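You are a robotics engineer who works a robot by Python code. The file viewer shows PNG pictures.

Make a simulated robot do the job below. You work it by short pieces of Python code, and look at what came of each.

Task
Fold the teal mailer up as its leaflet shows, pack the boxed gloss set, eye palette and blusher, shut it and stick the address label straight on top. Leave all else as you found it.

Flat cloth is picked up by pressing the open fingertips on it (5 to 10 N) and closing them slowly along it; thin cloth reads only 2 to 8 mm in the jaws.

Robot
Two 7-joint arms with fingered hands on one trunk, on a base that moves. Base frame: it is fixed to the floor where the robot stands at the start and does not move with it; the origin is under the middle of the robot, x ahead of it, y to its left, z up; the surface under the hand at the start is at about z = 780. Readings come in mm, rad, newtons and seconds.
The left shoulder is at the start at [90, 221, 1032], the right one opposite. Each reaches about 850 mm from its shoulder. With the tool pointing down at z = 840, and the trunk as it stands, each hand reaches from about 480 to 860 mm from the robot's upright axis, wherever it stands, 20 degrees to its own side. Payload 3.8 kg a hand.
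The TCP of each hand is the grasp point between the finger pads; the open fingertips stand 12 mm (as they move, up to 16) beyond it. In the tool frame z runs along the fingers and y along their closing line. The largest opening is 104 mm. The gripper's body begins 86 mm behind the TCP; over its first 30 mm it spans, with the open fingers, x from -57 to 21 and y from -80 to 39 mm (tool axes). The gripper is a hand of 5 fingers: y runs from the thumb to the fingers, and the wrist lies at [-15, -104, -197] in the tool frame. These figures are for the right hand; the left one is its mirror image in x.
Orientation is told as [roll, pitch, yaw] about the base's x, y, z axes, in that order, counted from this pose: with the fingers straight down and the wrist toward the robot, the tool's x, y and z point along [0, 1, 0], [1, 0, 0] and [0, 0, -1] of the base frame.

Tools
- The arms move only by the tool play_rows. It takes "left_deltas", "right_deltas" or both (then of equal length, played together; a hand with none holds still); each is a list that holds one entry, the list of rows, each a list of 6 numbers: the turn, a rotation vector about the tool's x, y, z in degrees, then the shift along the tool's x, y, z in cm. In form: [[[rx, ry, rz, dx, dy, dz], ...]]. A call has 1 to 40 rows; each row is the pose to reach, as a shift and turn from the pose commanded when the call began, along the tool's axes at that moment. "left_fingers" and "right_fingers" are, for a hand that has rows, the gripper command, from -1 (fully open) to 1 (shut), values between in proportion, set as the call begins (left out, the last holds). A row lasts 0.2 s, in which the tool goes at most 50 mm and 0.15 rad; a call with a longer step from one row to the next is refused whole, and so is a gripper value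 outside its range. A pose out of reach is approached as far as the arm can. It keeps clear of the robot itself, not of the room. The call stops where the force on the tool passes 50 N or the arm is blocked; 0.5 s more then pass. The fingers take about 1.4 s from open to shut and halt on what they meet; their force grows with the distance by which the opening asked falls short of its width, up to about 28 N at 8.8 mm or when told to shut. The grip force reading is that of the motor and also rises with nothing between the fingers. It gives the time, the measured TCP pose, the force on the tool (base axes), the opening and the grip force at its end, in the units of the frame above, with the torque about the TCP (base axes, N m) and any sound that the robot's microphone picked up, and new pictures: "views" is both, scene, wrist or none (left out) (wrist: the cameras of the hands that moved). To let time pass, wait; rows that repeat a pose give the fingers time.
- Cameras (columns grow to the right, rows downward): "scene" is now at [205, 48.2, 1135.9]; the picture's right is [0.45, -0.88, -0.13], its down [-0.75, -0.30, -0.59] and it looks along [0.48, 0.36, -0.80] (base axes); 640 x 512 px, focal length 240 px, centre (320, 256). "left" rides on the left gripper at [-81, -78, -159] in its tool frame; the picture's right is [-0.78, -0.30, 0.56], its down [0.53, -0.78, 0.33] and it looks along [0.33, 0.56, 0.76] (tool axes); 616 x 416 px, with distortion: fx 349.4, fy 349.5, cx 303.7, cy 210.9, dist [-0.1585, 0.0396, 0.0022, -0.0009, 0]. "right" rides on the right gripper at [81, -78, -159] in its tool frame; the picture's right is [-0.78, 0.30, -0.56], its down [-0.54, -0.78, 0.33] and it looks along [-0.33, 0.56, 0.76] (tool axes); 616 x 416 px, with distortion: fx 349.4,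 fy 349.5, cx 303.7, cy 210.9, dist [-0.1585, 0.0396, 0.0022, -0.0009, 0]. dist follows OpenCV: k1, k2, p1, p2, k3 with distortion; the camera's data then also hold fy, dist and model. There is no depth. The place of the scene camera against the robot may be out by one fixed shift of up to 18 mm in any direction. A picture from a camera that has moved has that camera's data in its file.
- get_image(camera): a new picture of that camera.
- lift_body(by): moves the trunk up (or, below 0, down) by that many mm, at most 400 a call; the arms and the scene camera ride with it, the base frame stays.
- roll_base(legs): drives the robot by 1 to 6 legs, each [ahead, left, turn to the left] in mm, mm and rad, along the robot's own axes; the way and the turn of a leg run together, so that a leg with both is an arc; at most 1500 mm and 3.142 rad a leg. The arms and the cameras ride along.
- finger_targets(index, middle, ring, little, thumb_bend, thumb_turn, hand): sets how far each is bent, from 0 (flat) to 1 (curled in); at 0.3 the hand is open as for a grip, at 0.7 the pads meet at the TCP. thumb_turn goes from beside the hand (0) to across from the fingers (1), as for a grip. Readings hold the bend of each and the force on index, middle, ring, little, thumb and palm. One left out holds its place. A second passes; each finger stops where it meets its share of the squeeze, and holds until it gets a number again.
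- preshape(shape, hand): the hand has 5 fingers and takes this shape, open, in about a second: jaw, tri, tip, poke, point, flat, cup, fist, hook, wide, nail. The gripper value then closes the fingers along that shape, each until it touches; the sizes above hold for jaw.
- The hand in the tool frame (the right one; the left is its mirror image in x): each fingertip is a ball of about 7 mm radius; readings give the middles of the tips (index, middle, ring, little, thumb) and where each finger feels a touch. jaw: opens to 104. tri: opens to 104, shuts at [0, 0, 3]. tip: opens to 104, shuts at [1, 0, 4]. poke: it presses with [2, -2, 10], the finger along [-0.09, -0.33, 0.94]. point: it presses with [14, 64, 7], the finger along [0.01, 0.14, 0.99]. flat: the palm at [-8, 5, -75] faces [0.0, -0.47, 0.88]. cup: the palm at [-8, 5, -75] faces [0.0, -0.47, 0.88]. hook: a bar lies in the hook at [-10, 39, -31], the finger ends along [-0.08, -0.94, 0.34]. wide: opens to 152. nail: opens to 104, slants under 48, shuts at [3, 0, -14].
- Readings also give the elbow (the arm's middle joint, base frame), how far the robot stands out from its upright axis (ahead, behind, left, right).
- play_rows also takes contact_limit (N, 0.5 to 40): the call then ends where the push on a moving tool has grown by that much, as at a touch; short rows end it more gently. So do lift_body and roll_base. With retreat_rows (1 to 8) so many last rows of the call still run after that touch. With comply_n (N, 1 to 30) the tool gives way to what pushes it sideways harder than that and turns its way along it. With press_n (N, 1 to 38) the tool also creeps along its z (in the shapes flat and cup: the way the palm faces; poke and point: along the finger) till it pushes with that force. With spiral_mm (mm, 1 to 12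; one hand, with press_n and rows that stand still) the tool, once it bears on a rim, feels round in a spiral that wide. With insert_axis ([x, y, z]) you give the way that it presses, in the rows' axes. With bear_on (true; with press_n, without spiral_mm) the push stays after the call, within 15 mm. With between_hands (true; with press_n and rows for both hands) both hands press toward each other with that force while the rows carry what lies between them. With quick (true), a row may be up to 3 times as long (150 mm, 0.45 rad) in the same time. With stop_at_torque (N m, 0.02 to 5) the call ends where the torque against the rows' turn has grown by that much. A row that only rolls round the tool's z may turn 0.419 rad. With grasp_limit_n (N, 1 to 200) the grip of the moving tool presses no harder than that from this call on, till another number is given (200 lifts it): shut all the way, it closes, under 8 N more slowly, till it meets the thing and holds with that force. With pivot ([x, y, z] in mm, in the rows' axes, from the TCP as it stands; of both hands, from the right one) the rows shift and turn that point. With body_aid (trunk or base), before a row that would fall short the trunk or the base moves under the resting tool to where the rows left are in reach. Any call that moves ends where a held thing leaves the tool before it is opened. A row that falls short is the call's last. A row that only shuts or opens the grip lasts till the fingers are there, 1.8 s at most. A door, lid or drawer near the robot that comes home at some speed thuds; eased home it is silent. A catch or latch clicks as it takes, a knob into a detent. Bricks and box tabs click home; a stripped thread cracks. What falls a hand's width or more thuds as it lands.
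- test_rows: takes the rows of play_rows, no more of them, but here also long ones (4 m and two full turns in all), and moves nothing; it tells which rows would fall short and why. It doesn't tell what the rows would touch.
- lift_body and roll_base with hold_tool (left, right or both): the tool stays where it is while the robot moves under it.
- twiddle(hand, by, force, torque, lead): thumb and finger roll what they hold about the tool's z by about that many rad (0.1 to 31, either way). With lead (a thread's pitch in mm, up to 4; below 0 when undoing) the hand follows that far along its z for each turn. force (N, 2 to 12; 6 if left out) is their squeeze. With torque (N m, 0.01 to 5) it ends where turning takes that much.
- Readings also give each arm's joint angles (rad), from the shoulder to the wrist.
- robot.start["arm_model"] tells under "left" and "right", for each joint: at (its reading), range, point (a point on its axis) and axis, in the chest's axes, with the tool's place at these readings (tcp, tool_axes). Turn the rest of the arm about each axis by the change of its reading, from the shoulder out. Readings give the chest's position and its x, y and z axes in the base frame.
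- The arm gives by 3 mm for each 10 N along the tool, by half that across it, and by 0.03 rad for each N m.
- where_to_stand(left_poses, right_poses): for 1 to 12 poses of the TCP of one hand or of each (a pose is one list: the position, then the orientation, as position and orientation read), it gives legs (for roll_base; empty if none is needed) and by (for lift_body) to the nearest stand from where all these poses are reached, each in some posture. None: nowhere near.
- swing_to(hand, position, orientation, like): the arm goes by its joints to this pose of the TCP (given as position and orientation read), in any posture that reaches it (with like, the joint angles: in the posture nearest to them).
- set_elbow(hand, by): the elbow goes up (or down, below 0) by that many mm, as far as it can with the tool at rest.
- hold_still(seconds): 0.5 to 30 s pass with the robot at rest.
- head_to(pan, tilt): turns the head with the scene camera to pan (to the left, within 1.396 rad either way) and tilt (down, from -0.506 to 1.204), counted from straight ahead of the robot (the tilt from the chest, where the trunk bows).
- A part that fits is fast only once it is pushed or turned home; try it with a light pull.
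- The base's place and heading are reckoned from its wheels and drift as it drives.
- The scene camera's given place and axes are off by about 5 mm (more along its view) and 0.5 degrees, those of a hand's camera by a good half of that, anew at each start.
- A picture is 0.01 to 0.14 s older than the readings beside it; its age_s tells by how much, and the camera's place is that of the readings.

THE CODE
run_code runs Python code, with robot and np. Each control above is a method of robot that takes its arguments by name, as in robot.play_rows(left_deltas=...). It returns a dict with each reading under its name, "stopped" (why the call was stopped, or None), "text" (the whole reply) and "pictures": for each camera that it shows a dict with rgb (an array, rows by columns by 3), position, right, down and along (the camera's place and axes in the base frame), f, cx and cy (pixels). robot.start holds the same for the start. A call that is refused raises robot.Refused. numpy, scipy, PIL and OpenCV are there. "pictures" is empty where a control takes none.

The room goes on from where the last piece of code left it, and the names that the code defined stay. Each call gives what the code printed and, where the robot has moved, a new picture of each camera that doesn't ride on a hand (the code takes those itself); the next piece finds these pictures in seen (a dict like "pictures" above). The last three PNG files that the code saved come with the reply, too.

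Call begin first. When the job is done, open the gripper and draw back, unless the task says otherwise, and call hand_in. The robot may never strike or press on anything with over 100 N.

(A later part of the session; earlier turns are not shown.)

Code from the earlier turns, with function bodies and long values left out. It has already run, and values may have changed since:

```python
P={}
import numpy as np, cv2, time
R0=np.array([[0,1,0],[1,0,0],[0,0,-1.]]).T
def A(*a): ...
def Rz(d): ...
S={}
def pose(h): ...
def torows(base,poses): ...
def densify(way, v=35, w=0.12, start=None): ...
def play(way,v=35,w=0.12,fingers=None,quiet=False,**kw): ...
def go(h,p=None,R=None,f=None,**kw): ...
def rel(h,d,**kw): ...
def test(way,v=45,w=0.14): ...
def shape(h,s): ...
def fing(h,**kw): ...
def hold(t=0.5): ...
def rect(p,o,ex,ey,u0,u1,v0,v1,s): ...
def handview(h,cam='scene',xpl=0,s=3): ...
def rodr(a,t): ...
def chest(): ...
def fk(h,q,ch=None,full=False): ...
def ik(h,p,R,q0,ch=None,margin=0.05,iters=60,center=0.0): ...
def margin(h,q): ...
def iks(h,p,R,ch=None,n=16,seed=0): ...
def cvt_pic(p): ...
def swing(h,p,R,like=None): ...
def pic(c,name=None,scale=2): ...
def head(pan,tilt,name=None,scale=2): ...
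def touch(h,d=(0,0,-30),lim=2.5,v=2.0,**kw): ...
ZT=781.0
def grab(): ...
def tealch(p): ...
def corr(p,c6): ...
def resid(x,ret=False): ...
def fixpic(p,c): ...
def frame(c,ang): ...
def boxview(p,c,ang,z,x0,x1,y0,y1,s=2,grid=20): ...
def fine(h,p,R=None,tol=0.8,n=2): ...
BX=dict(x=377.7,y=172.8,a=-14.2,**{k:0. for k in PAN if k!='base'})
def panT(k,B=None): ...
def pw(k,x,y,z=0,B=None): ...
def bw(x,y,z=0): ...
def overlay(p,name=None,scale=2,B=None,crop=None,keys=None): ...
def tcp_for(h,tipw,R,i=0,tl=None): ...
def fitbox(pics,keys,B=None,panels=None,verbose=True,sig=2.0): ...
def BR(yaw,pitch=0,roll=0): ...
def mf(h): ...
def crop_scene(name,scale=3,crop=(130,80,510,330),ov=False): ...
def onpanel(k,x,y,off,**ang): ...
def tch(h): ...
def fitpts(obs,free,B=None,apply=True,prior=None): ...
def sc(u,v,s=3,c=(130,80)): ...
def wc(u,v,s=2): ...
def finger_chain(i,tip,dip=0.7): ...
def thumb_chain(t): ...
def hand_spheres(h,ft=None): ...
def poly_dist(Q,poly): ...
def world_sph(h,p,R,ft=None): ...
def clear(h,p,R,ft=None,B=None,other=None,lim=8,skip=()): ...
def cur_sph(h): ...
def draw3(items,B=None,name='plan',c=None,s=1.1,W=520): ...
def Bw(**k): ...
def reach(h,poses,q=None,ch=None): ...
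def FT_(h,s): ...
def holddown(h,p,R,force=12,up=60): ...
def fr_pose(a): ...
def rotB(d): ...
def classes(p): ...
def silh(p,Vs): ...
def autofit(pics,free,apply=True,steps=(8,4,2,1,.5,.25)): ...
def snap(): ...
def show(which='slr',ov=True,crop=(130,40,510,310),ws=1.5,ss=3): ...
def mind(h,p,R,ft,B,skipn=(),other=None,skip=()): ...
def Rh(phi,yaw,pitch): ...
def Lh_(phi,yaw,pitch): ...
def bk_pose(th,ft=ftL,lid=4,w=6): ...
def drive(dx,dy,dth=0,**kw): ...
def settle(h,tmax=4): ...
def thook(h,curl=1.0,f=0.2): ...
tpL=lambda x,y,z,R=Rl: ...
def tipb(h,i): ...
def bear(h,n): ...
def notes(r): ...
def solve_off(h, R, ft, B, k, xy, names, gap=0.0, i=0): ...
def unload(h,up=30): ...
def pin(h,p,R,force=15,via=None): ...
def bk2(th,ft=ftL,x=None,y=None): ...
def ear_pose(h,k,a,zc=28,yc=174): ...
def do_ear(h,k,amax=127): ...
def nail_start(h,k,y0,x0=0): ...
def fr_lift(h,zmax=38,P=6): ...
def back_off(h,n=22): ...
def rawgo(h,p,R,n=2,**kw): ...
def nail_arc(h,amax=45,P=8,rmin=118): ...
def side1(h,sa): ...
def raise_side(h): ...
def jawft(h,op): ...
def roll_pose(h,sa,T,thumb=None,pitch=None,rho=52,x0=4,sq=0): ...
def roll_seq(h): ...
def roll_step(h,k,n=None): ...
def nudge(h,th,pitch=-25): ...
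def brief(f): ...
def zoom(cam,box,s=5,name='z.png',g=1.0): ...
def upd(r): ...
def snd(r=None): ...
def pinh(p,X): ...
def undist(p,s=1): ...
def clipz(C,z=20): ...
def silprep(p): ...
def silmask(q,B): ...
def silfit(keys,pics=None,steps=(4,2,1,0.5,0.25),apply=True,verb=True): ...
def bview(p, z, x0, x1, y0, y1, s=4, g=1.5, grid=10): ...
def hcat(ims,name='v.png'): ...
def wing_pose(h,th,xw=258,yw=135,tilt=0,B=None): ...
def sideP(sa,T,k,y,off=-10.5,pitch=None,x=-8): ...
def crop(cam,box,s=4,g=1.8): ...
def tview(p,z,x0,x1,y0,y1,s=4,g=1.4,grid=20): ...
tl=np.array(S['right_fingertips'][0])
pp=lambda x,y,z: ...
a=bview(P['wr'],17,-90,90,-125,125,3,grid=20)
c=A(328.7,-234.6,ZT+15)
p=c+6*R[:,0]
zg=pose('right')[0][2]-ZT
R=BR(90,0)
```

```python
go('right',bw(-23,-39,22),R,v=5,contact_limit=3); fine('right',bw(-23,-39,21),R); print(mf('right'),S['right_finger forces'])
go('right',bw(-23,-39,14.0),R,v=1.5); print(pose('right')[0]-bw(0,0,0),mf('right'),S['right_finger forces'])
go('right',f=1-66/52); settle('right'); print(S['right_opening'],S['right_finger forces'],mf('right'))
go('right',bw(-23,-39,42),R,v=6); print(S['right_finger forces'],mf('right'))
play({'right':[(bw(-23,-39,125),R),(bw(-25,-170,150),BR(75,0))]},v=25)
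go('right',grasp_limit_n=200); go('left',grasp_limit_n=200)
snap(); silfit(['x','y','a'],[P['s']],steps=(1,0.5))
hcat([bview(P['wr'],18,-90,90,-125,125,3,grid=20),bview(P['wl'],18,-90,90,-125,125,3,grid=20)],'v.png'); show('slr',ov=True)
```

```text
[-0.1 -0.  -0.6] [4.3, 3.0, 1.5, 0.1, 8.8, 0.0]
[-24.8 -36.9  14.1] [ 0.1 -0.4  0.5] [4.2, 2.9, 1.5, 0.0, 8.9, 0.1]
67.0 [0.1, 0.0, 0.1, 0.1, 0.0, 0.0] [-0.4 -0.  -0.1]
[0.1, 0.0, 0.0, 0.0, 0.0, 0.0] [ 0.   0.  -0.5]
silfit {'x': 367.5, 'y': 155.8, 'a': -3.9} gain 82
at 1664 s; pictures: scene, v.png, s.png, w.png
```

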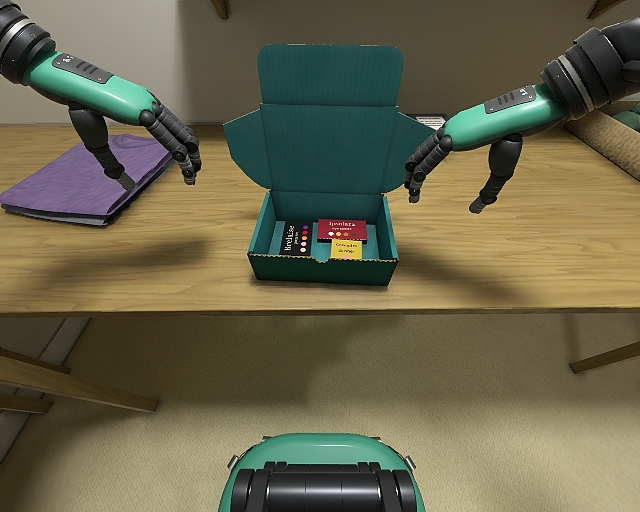

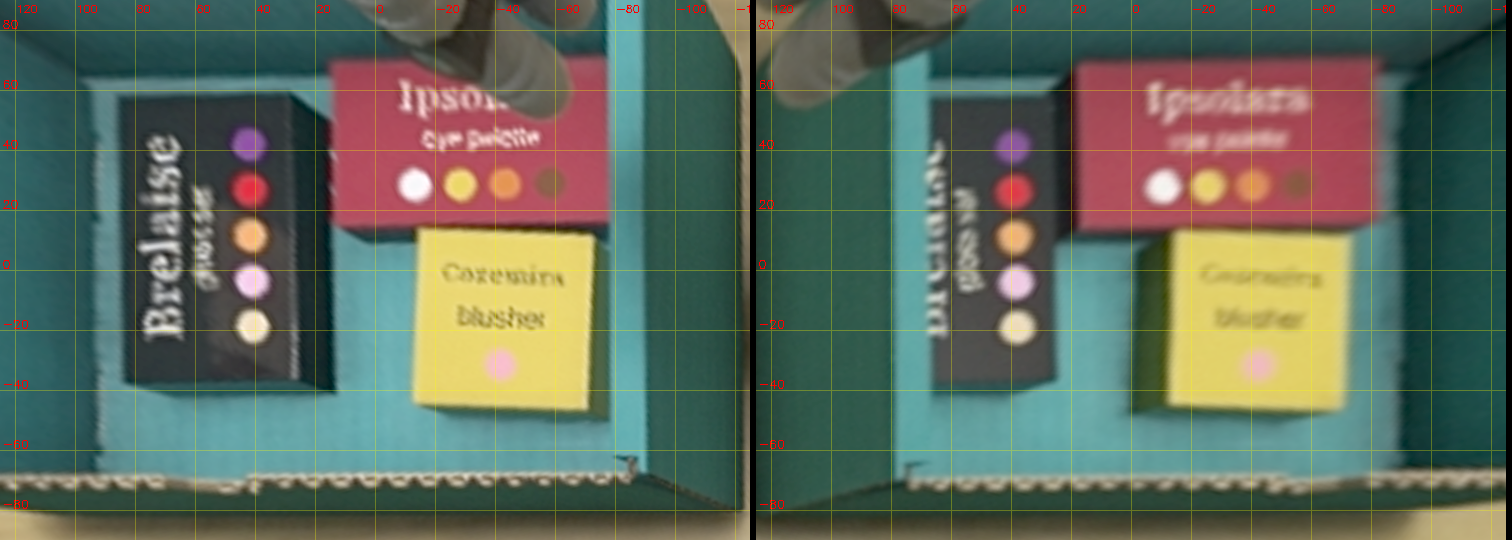

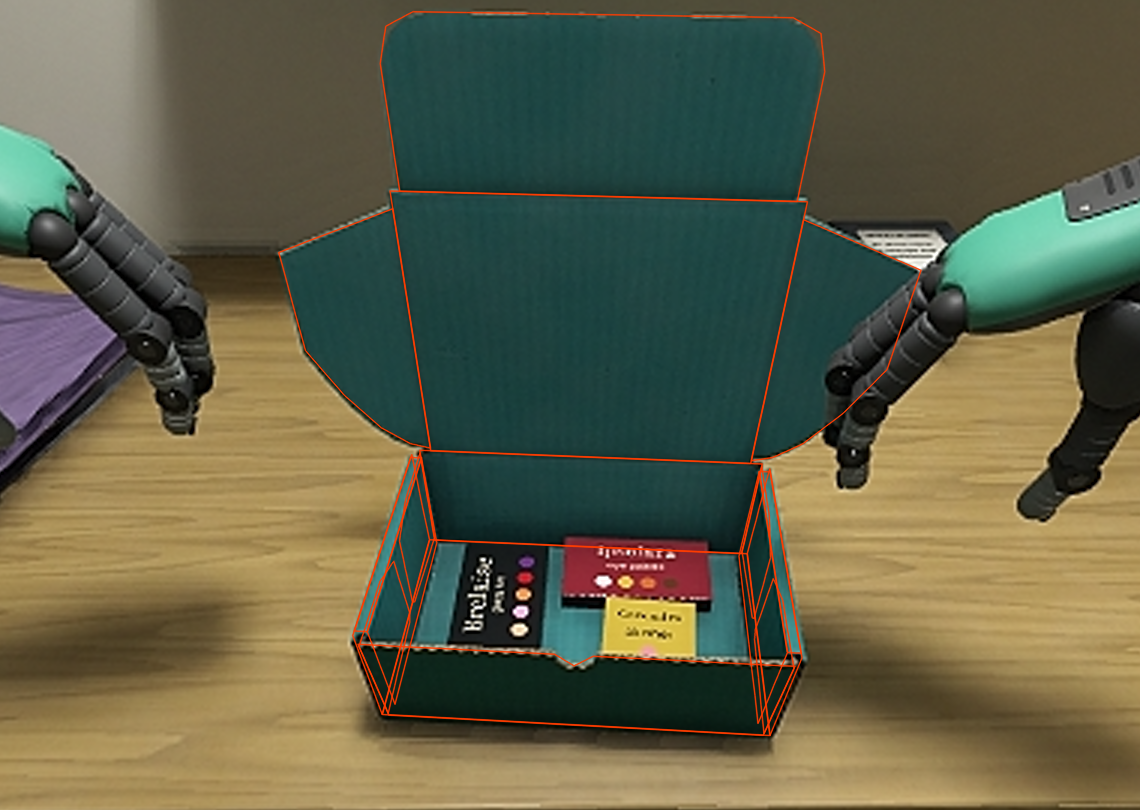

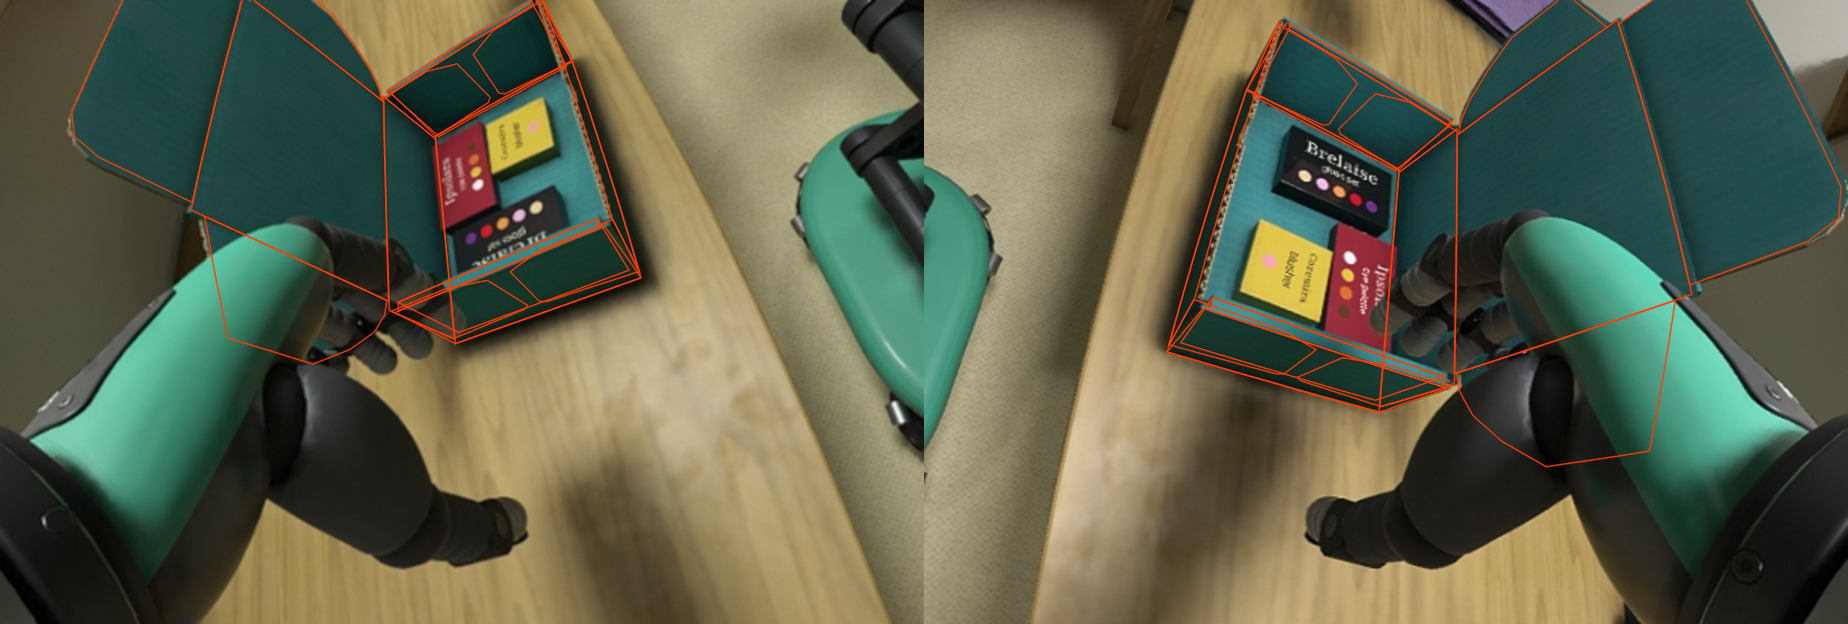

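```python
BX.update(sL=90,tL=90,iL=90)
autofit([P['s'],P['wl'],P['wr']],['back','lid','wL','wR'],steps=(1,0.5))
PT={'left':np.array([[-14.1,62.9,0],[9.6,-7.6,-57.3],[23.7,-10.8,-62.6],[37.4,-10.3,-67],[-17.8,30.9,-28]])}
PT['right']=PT['left']*[-1,1,1]
PK={'right':np.array([[1.9,-0.2,3],[-9,-3.1,-47.7],[-24.7,-7.8,-54.9],[-37,-8.7,-61.7],[5.5,-3,-40.6]])}
PK['left']=PK['right']*[-1,1,1]
def wpush(h,th,u=80,d=54,gap=0,pitch=-35,B=None):
    s=1 if h=='left' else -1; k='wL' if s>0 else 'wR'
    B=dict(B or BX); B[k]=th
    yaw=np.interp(th,(0,45,90,130),(108,100,85,62))
    R=BR(-s*yaw,pitch)
    return tcp_for(h,pw(k,152+u,s*(105+d),-(10.3+gap),B),R,tl=PT[h][0]),R,B
Rp=BR(55,-5); pp_=tcp_for('right',bw(-25,6,7),Rp,tl=PK['right'][0])
print(clear('right',pp_,Rp,ft=PK['right'],lim=25,skip=('base',)))
oth=world_sph('right',pp_,Rp,PK['right'])
for th in (0,20,45,70,90,110,128):
    p,R,B=wpush('left',th); print(th,p.round(0),clear('left',p,R,ft=PT['left'],B=B,other=oth,lim=14))
p,R,B=wpush('left',0,gap=10)
way=[(p+Rz(BX['a'])@A(0,70,10),R),(p,R)]+[wpush('left',th)[:2] for th in (0,20,45,70,90,110,128)]
test({'left':way}); test({'right':[(pp_+A(0,0,110),Rp),(pp_,Rp)]})
```

```text
fit {'back': 85.5, 'lid': 0.2, 'wL': 4.0, 'wR': -2.5} gain 245
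idx3/table:3 th1/front:12 th2/front:15 idx2/table:17 th3/front:23
0 [510. 350. 901.] idx3/wL:1 idx2/wL:4
20 [488. 354. 903.] idx3/wL:1 idx2/wL:6
45 [462. 349. 904.] idx3/wL:1 idx2/wL:9
70 [437. 336. 906.] idx3/wL:1 idx2/wL:10
90 [423. 320. 906.] idx3/wL:1 idx2/wL:11
110 [411. 303. 906.] idx3/wL:1 idx2/wL:11
128 [406. 286. 906.] idx3/wL:1 idx2/wL:11
at 1664 s; pictures: scene
```

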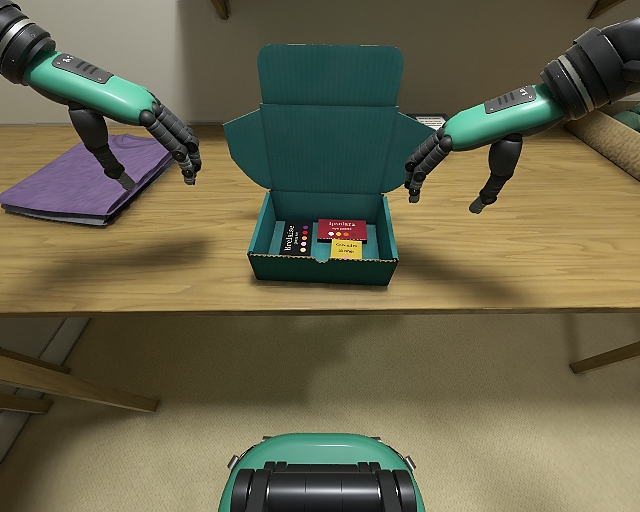

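```python
print(test({'left':way})); print(test({'right':[(pp_+A(0,0,110),Rp),(pp_,Rp)]}))
print(S['robot x, y, heading'],S['chest position'])
```

```text
left hand would fall short: row 1, 2, 3, 4 (row 1: joint 6 at its end (1 is at the shoulder); short by 47.0 mm and 0.209 rad; another posture of the arm reaches the last pose; with body_aid the robot looks for a place from which the rows are in reach)
left fingertips at the last pose, as now bent (base frame): [[326.0, 357.0, 925.0], [338.0, 368.0, 924.0], [351.0, 379.0, 928.0], [358.0, 393.0, 940.0], [288.0, 412.0, 879.0]]
every row is in reach
right fingertips at the last pose, as now bent (base frame): [[294.0, 294.0, 794.0], [310.0, 287.0, 794.0], [325.0, 280.0, 798.0], [339.0, 275.0, 810.0], [268.0, 216.0, 787.0]]
[-182.4, 117.3, 0.277] [ -89.6  162.  1045.1]
at 1664 s; pictures: scene
```

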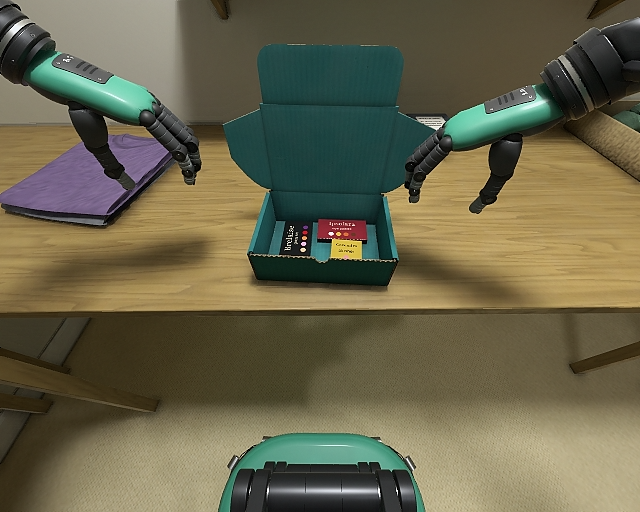

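```python
def wpush(h,th,u=80,d=54,gap=0,pitch=None,B=None,y0=93):
    s=1 if h=='left' else -1; k='wL' if s>0 else 'wR'
    B=dict(B or BX); B[k]=th
    yaw=np.interp(th,(0,45,90,130),(y0,y0,82,62))
    R=BR(-s*yaw,-28 if pitch is None else pitch)
    return tcp_for(h,pw(k,152+u,s*(105+d),-(10.3+gap),B),R,tl=PT[h][0]),R,B
Rb=Rz(BX['a'])
for y0 in (97,93,88):
  for pitch in (-35,-20):
    p,R,B=wpush('left',0,gap=10,y0=y0,pitch=pitch)
    way=[(p+Rb@A(0,50,5),R),(p,R)]+[wpush('left',th,y0=y0,pitch=pitch)[:2] for th in (0,20,45,70,90,110,128)]
    p,R,B=wpush('left',0,y0=y0,pitch=pitch)
    print(y0,pitch,test({'left':way}).split('\n')[0][:130],'|',clear('left',p,R,ft=PT['left'],B=B,lim=14))
```

```text
97 -35 left hand would fall short: row 1, 2 (row 1: the arm is stretched; short by 21.0 mm and 0.087 rad; another posture of the arm reac | idx3/wL:1 idx2/wL:2 idx1/wL:13
97 -20 left hand would fall short: row 1, 2 (row 1: the arm is stretched; short by 12.0 mm and 0.035 rad; another posture of the arm reac | idx3/wL:1 idx2/wL:1 idx1/wL:6
93 -35 left hand would fall short: row 1, 2 (row 1: the arm is stretched; short by 11.0 mm and 0.035 rad; another posture of the arm reac | idx3/wL:1 idx2/wL:1 idx1/wL:12
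93 -20 every row is in reach | idx2/wL:1 idx3/wL:1 idx1/wL:5
88 -35 every row is in reach | idx2/wL:0 idx3/wL:0 idx1/wL:11
88 -20 every row is in reach | idx2/wL:-0 idx3/wL:0 idx1/wL:4
at 1664 s; pictures: scene
```

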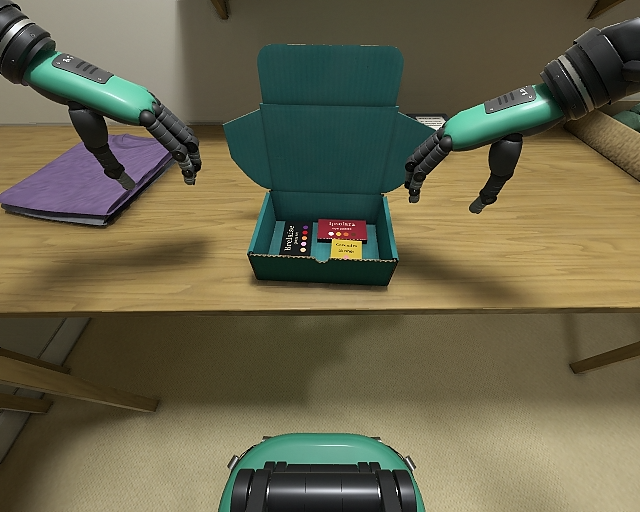

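```python
shape('right','poke'); shape('left','point'); settle('right'); settle('left')
Rp=BR(55,-5); pp_=tcp_for('right',bw(-25,6,7),Rp,tl=PK['right'][0])
play({'right':[(pp_+A(0,-60,125),Rp),(pp_+A(0,0,115),Rp)]},v=30); fine('right',pp_+A(0,0,110),Rp)
go('right',pp_+A(0,0,40),Rp,v=12); fine('right',pp_+A(0,0,35),Rp); print(tipb('right',0))
go('right',pp_+A(0,0,2),Rp,v=5); bear('right',15); print(tipb('right',0))
W=lambda h,th,**k: wpush(h,th,y0=88,pitch=-30,**k)
p,R,B=W('left',4,gap=12)
play({'left':[(p+Rb@A(-90,55,15),R),(p+Rb@A(0,45,5),R),(p,R)]},v=30); fine('left',p,R)
print(tipb('left',0),mf('left'),mf('right'))
snap(); show('slr',ov=False)
```

```text
[-25.5   5.3  39.7]
right bears [ 0.5  2.  14.9] [14.6, 0.1, 0.1, 0.0, 0.0, 0.0]
[-23.9   7.7   7.2]
[107.  160.3 152.8] [-0.1 -0.1  0.3] [ 1.3  3.1 14.3]
at 1684 s; pictures: scene, s.png, w.png
```

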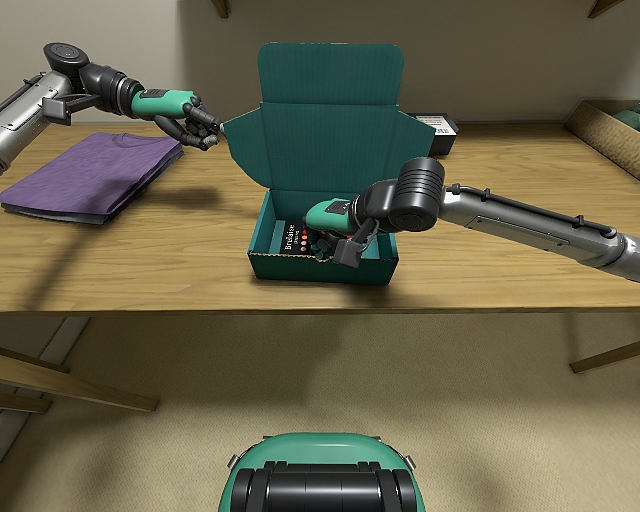

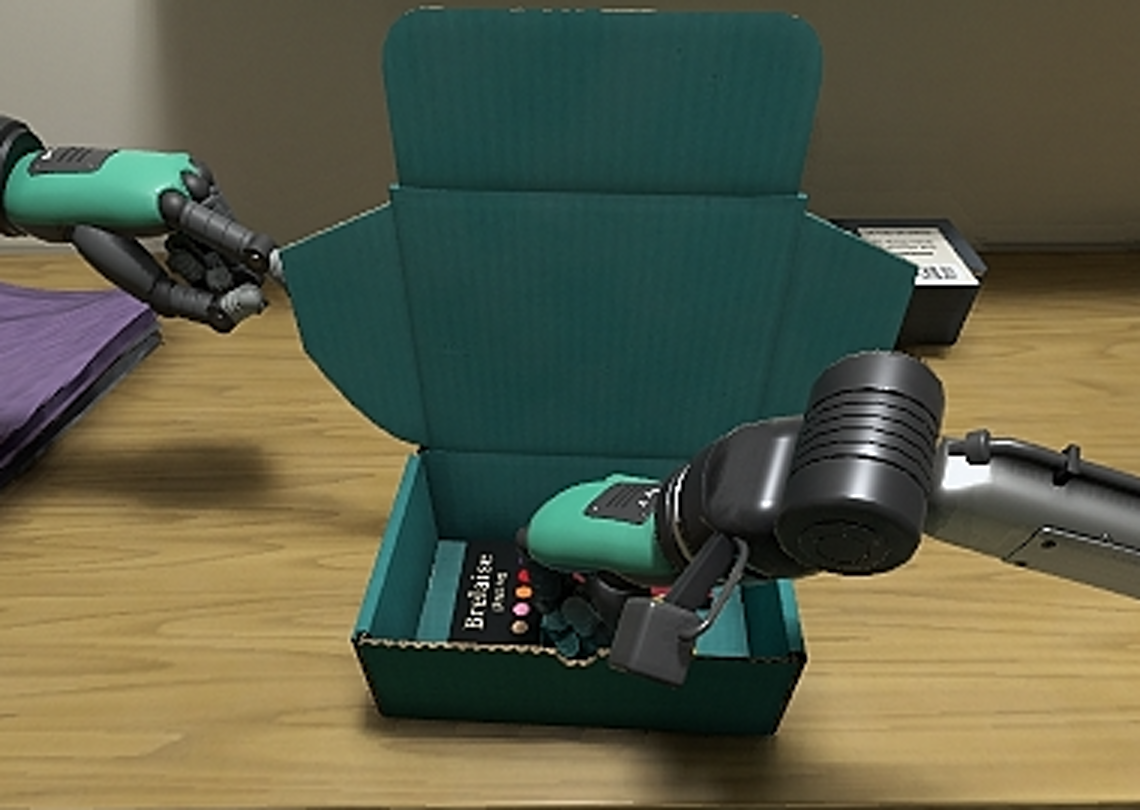

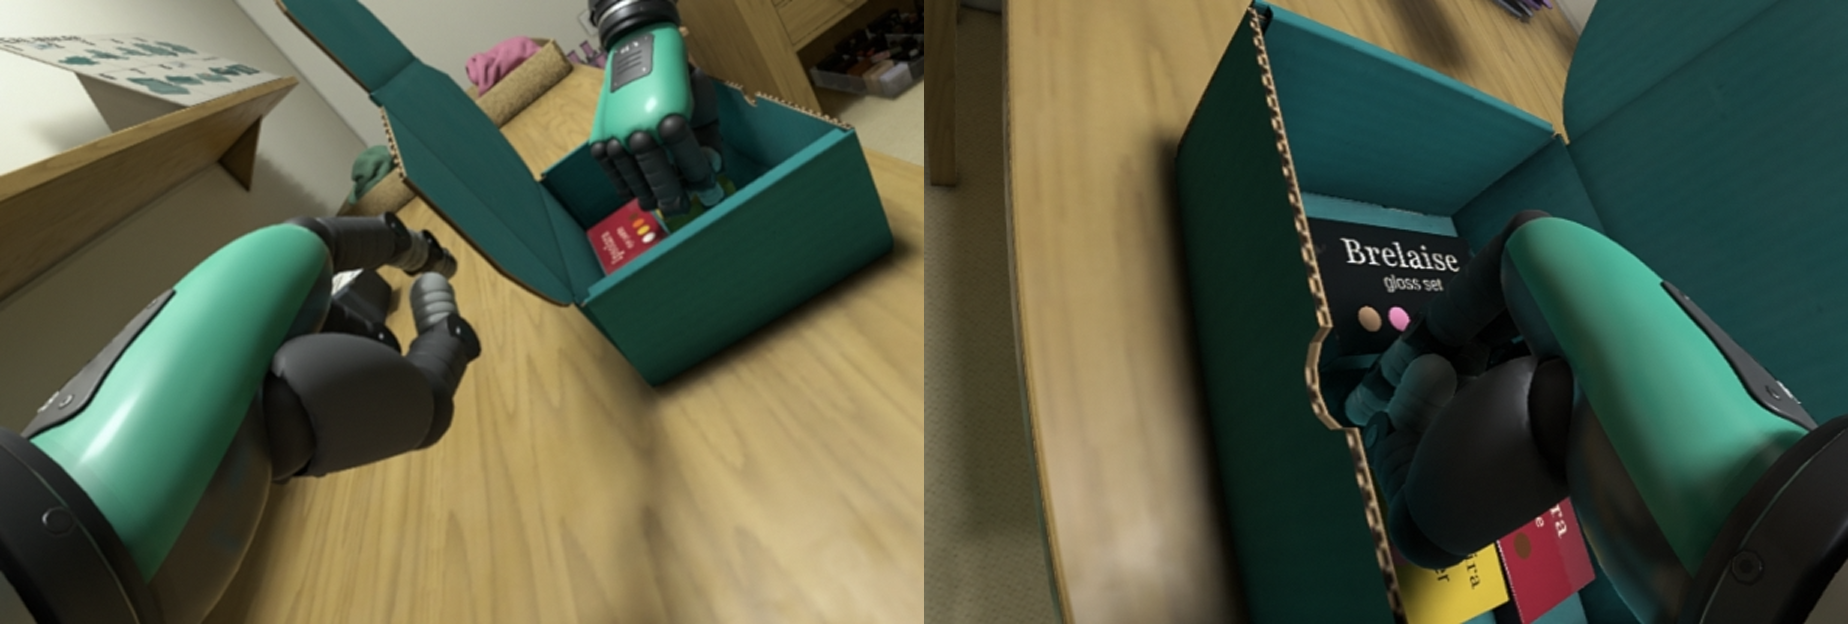

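```python
def wfit(h,th):
    k='wL' if h=='left' else 'wR'
    BX[k]=th; snap()
    silfit([k,'lid'],[P['s'],P['wl'],P['wr']],steps=(4,2,1),verb=False)
    autofit([P['s'],P['wl'],P['wr']],[k,'lid'],steps=(2,1,0.5))
Bp=dict(BX)
for seg in ((4,12,20,30),(40,50,60)):
    Bq=dict(Bp); Bq['lid']=Bp['lid']+(2 if seg[-1]<=30 else 4)
    play({'left':[W('left',th,B=Bq)[:2] for th in seg]},v=4,w=0.06)
    print(seg[-1],mf('left'),S['left_finger forces'],mf('right'))
BX['lid']=5
wfit('left',58); show('slr')
```

```text
30 [0.8 0.3 0.2] [0.6, 0.1, 0.0, 0.0, 0.1, 0.1] [-0.4  0.6 14.4]
60 [ 2.5  1.3 -0.2] [2.6, 0.0, 0.0, 0.1, 0.0, 0.0] [-3.9 -3.6 16.9]
fit {'wL': 30.5, 'lid': 24.5} gain 486
at 1692 s; pictures: scene, s.png, w.png
```

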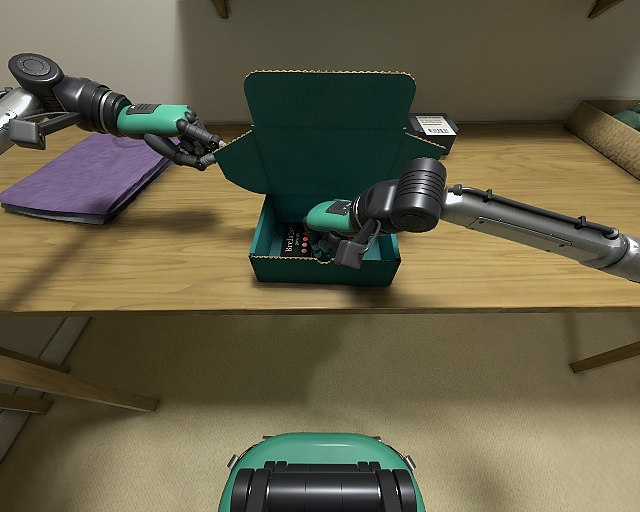

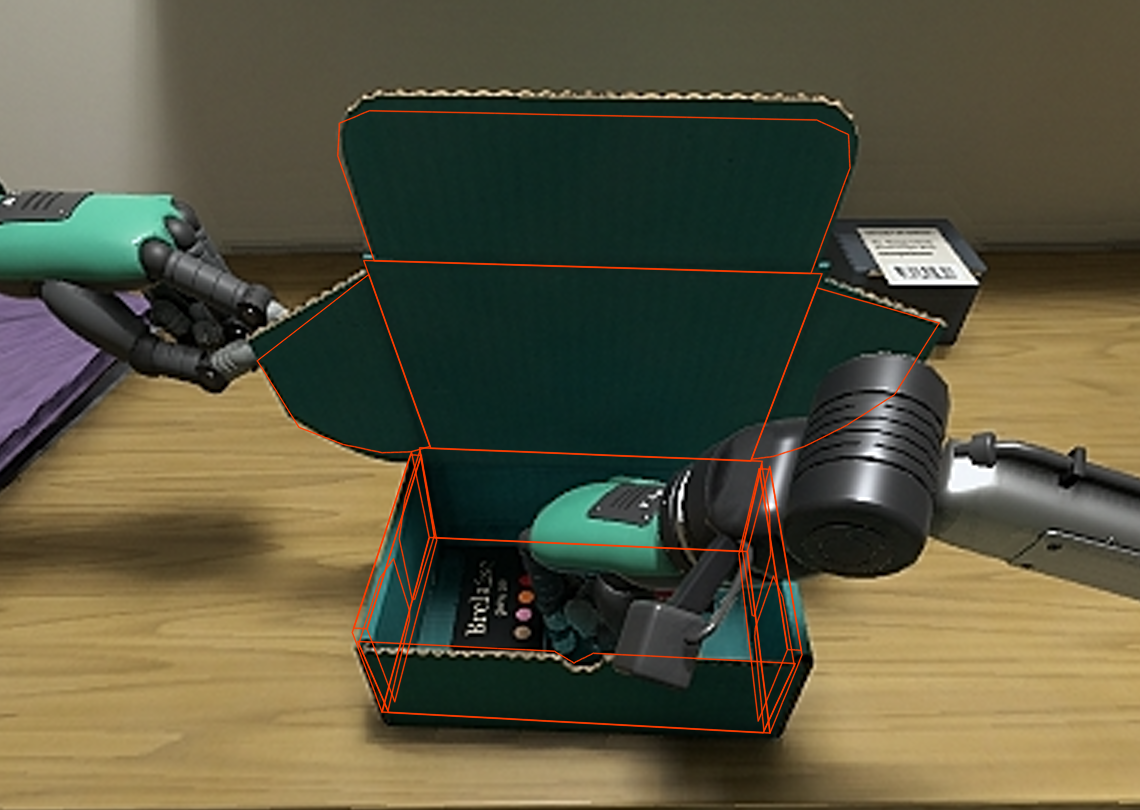

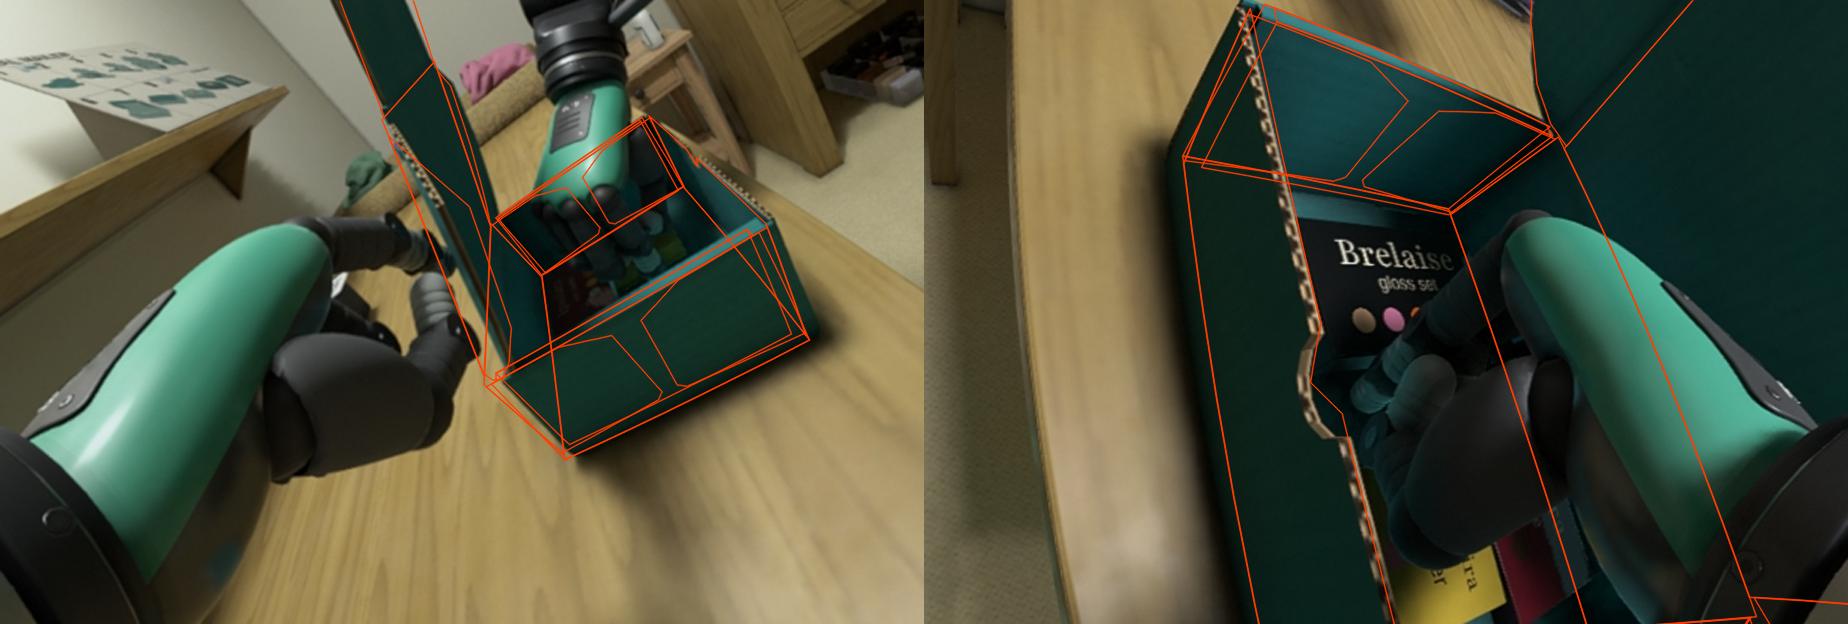

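```python
play({'left':[W('left',th,B=Bq,gap=g)[:2] for th,g in ((50,2),(35,4),(20,8))]},v=6,w=0.06)
print(mf('left'),mf('right'))
rel('left',Rb@A(5,50,0),v=15)
BX.update(lid=10,wL=18); snap()
silfit(['x','y','a','lid','wL'],[P['s']],steps=(2,1,0.5))
autofit([P['s'],P['wl'],P['wr']],['wL','lid','back'],steps=(2,1,0.5))
show('slr'); print(set(cur_sph('left')[2]))
```

```text
[-0.4  0.4 -0.1] [ 3.7  2.2 10.9]
silfit {'x': 360.5, 'y': 150.3, 'a': -3.3, 'lid': 10, 'wL': 8.5} gain 6597
fit {'wL': 15.5, 'lid': 10.5, 'back': 86.0} gain 600
{np.str_('ring3'), np.str_('cam'), np.str_('lit3'), np.str_('idx1'), np.str_('th1'), np.str_('th3'), np.str_('mid3'), np.str_('idx3'), np.str_('ring1'), np.str_('idx2'), np.str_('ring2'), np.str_('mid1'), np.str_('th2'), np.str_('wrist'), np.str_('lit2'), np.str_('palm'), np.str_('mid2'), np.str_('lit1')}
at 1697 s; pictures: scene, s.png, w.png
```

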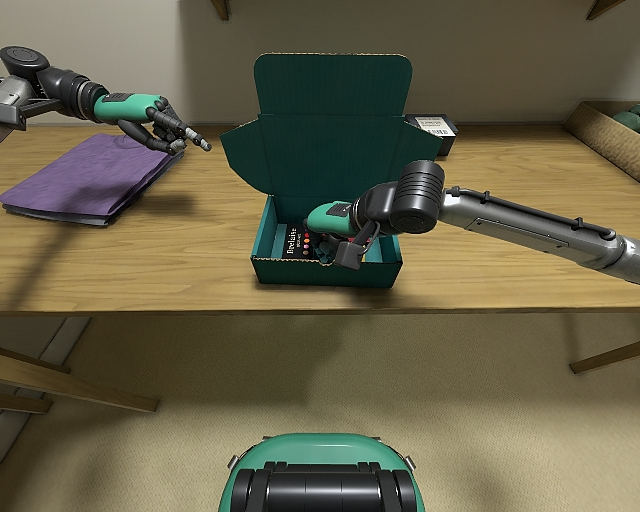

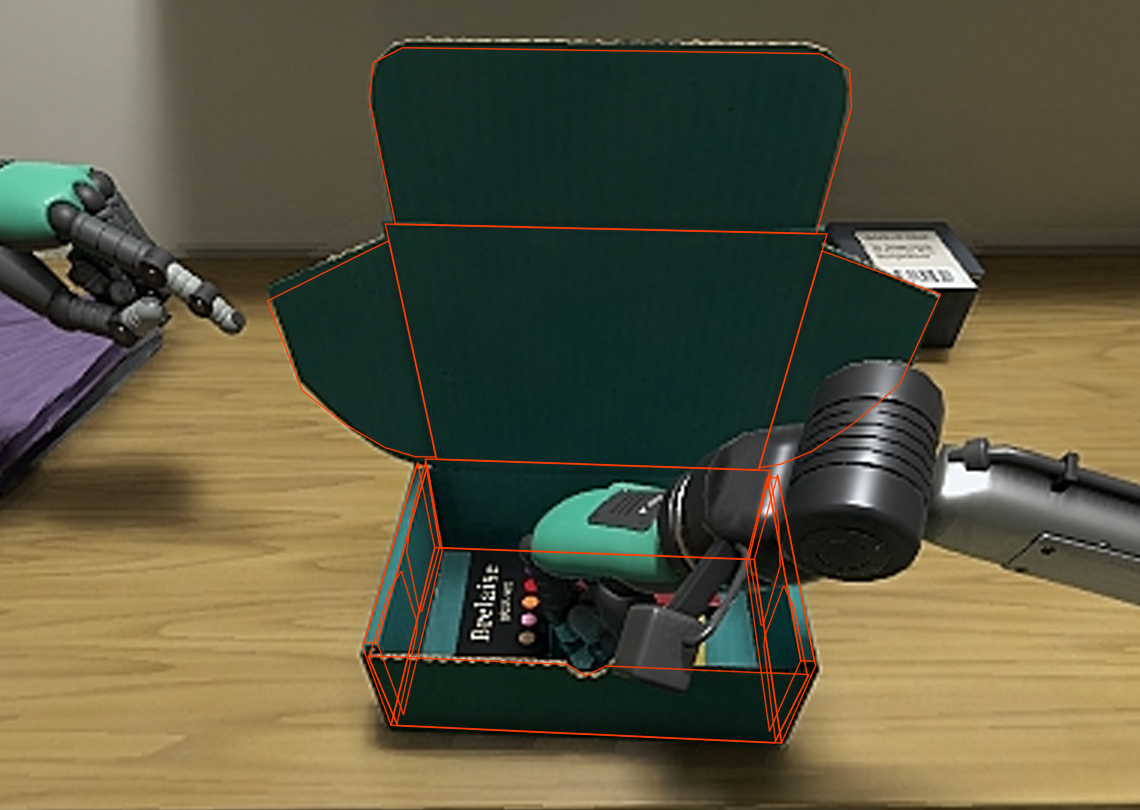

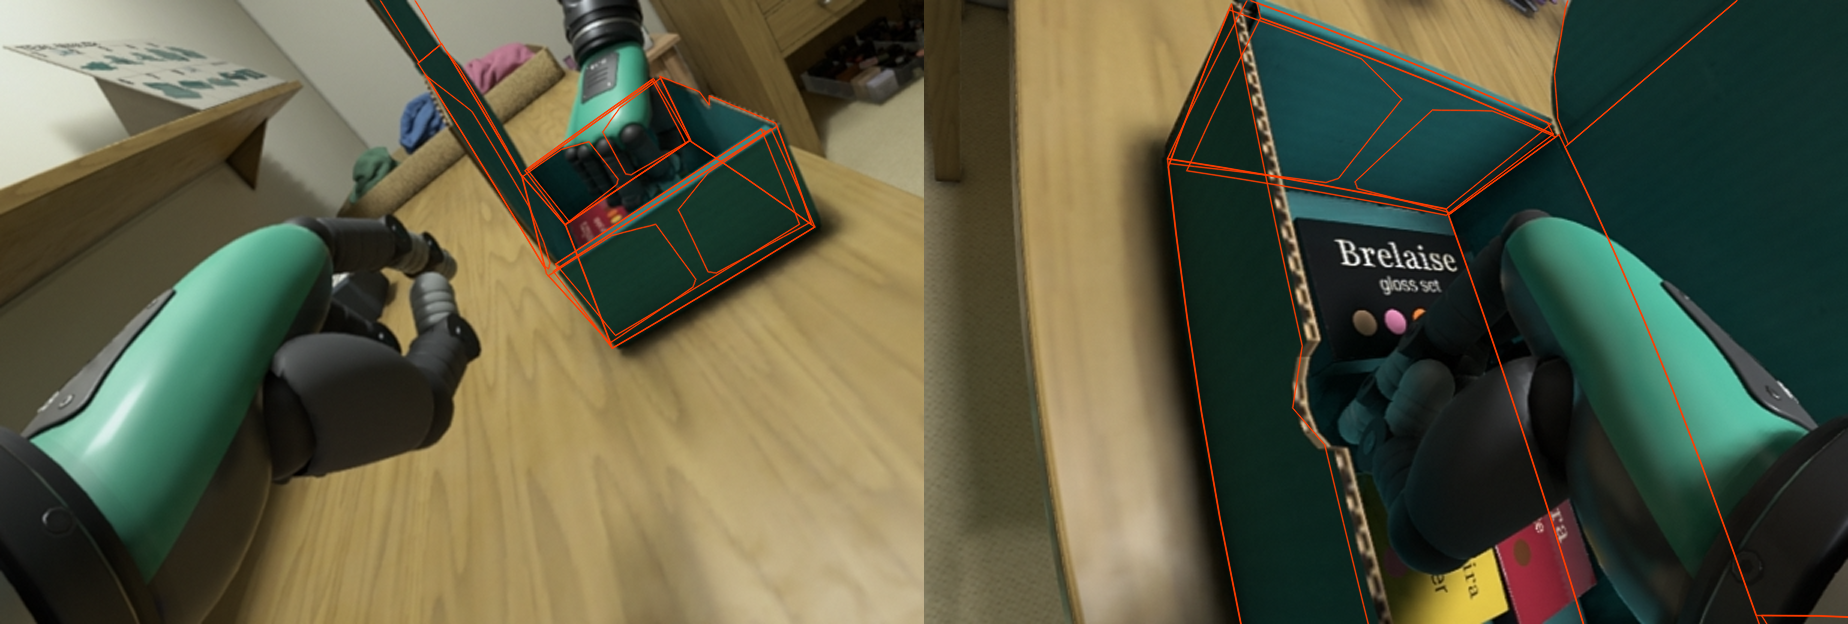

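```python
unload('right',40)
rel('right',(0,0,80),v=20)
Rr=BR(90,8)
play({'right':[(bw(-15,-114,135),Rr)]},v=30)
shape('right','jaw'); go('right',f=1-44/52); settle('right')
snap(); silfit(['x','y','a'],[P['s']],steps=(2,1,0.5))
print(clear('right',bw(-15,-114,50),Rr,ft=jawft('right',44),lim=20))
hcat([bview(P['wr'],77,-100,100,-145,-85,4),bview(P['wr'],18,-90,90,-125,125,4,grid=20)])
```

```text
!! right off by 4.1 mm 0.008 rad
silfit {'x': 363.0, 'y': 151.3, 'a': -3.9} gain 708
idx3/iR:14 mid3/iR:14 th2/sR:15 ring3/iR:16 th3/sR:16 th2/tR:17 lit3/iR:18 th3/tR:19 idx3/feR:20
at 1706 s; pictures: scene, v.png
```

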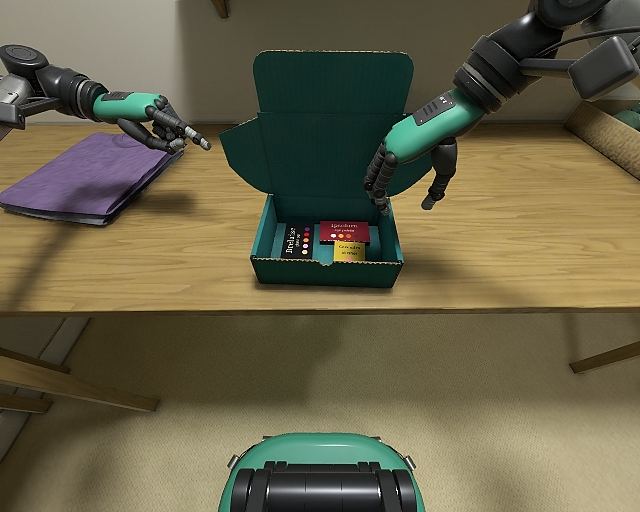

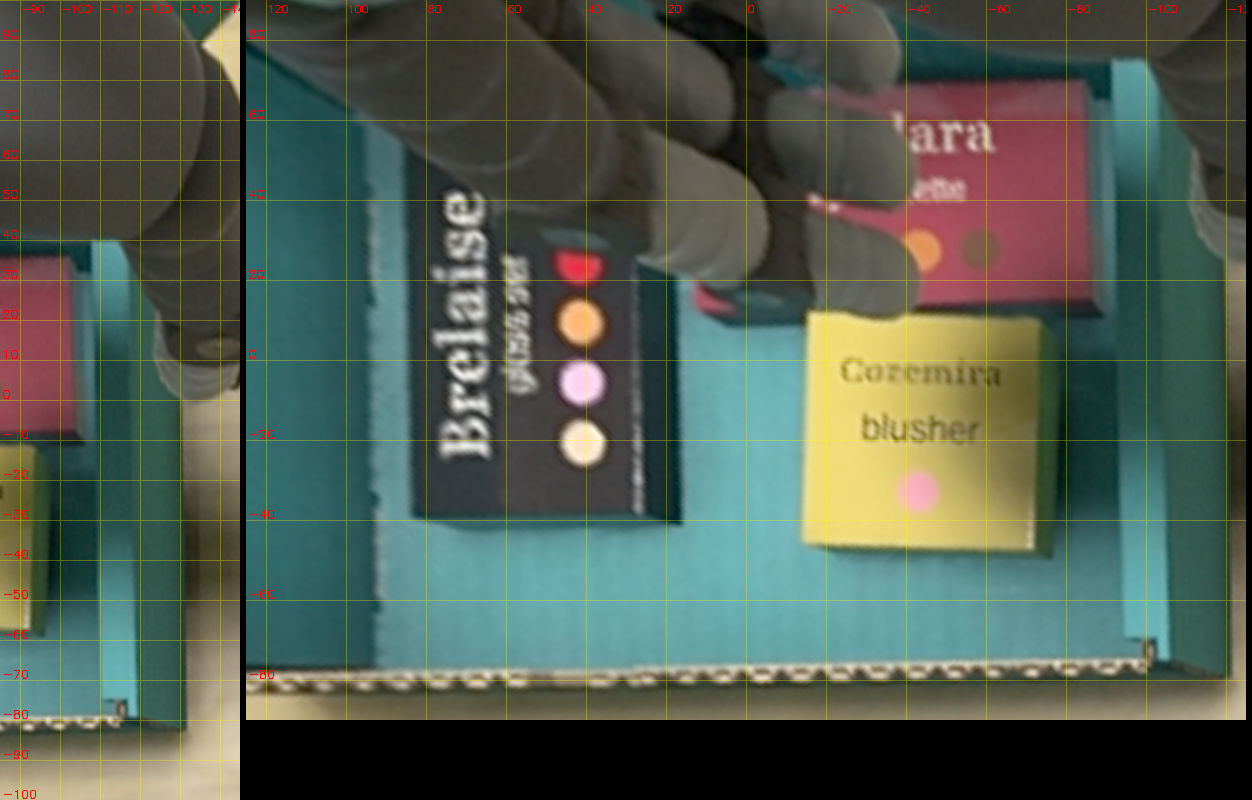

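```python
BX['a']=-3.3; Rb=Rz(BX['a'])
Rr=BR(90,8)
go('right',bw(-15,-113.3,50),Rr,v=15); fine('right',bw(-15,-113.3,50),Rr)
go('right',f=1,grasp_limit_n=20); settle('right'); print(S['right_opening'],S['right_finger forces'],mf('right'))
bear('right',7)
snap(); silfit(['x','y','a'],[P['s']],steps=(1,0.5))
autofit([P['s'],P['wl'],P['wr']],['wL','lid'],steps=(2,1,0.5))
Rb=Rz(BX['a'])
W=lambda h,th,**k: wpush(h,th,y0=88,pitch=-30,u=48,d=46,**k)
Bp=dict(BX)
p,R,B=W('left',BX['wL'],gap=9)
play({'left':[(p+Rb@A(0,55,10),R),(p,R)]},v=20); fine('left',p,R)
for seg in ((15,22,30),(37,45,52)):
    play({'left':[W('left',th,B=Bp)[:2] for th in seg]},v=3,w=0.06)
    print(seg[-1],mf('left'),S['left_finger forces'],mf('right'))
wfit('left',45); show('slr')
```

```text
3.6 [9.0, 6.2, 0.7, 2.4, 18.4, 0.1] [-0.3 -0.6 -0.2]
right bears [-0.8  0.3  6.1] [9.6, 6.8, 0.8, 2.4, 19.0, 0.1]
silfit {'x': 363.5, 'y': 148.3, 'a': -4.5} gain 2820
fit {'wL': 20.0, 'lid': 10.5} gain 21
30 [ 1.5  0.6 -0.3] [1.6, 0.1, 0.1, 0.0, 0.1, 0.0] [-1.1  1.   6.3]
52 [3.  1.9 0.1] [3.4, 0.0, 0.0, 0.0, 0.0, 0.1] [-2.2 -0.9  6.4]
fit {'wL': 52.0, 'lid': 17.0} gain 212
at 1723 s; pictures: scene, s.png, w.png
```

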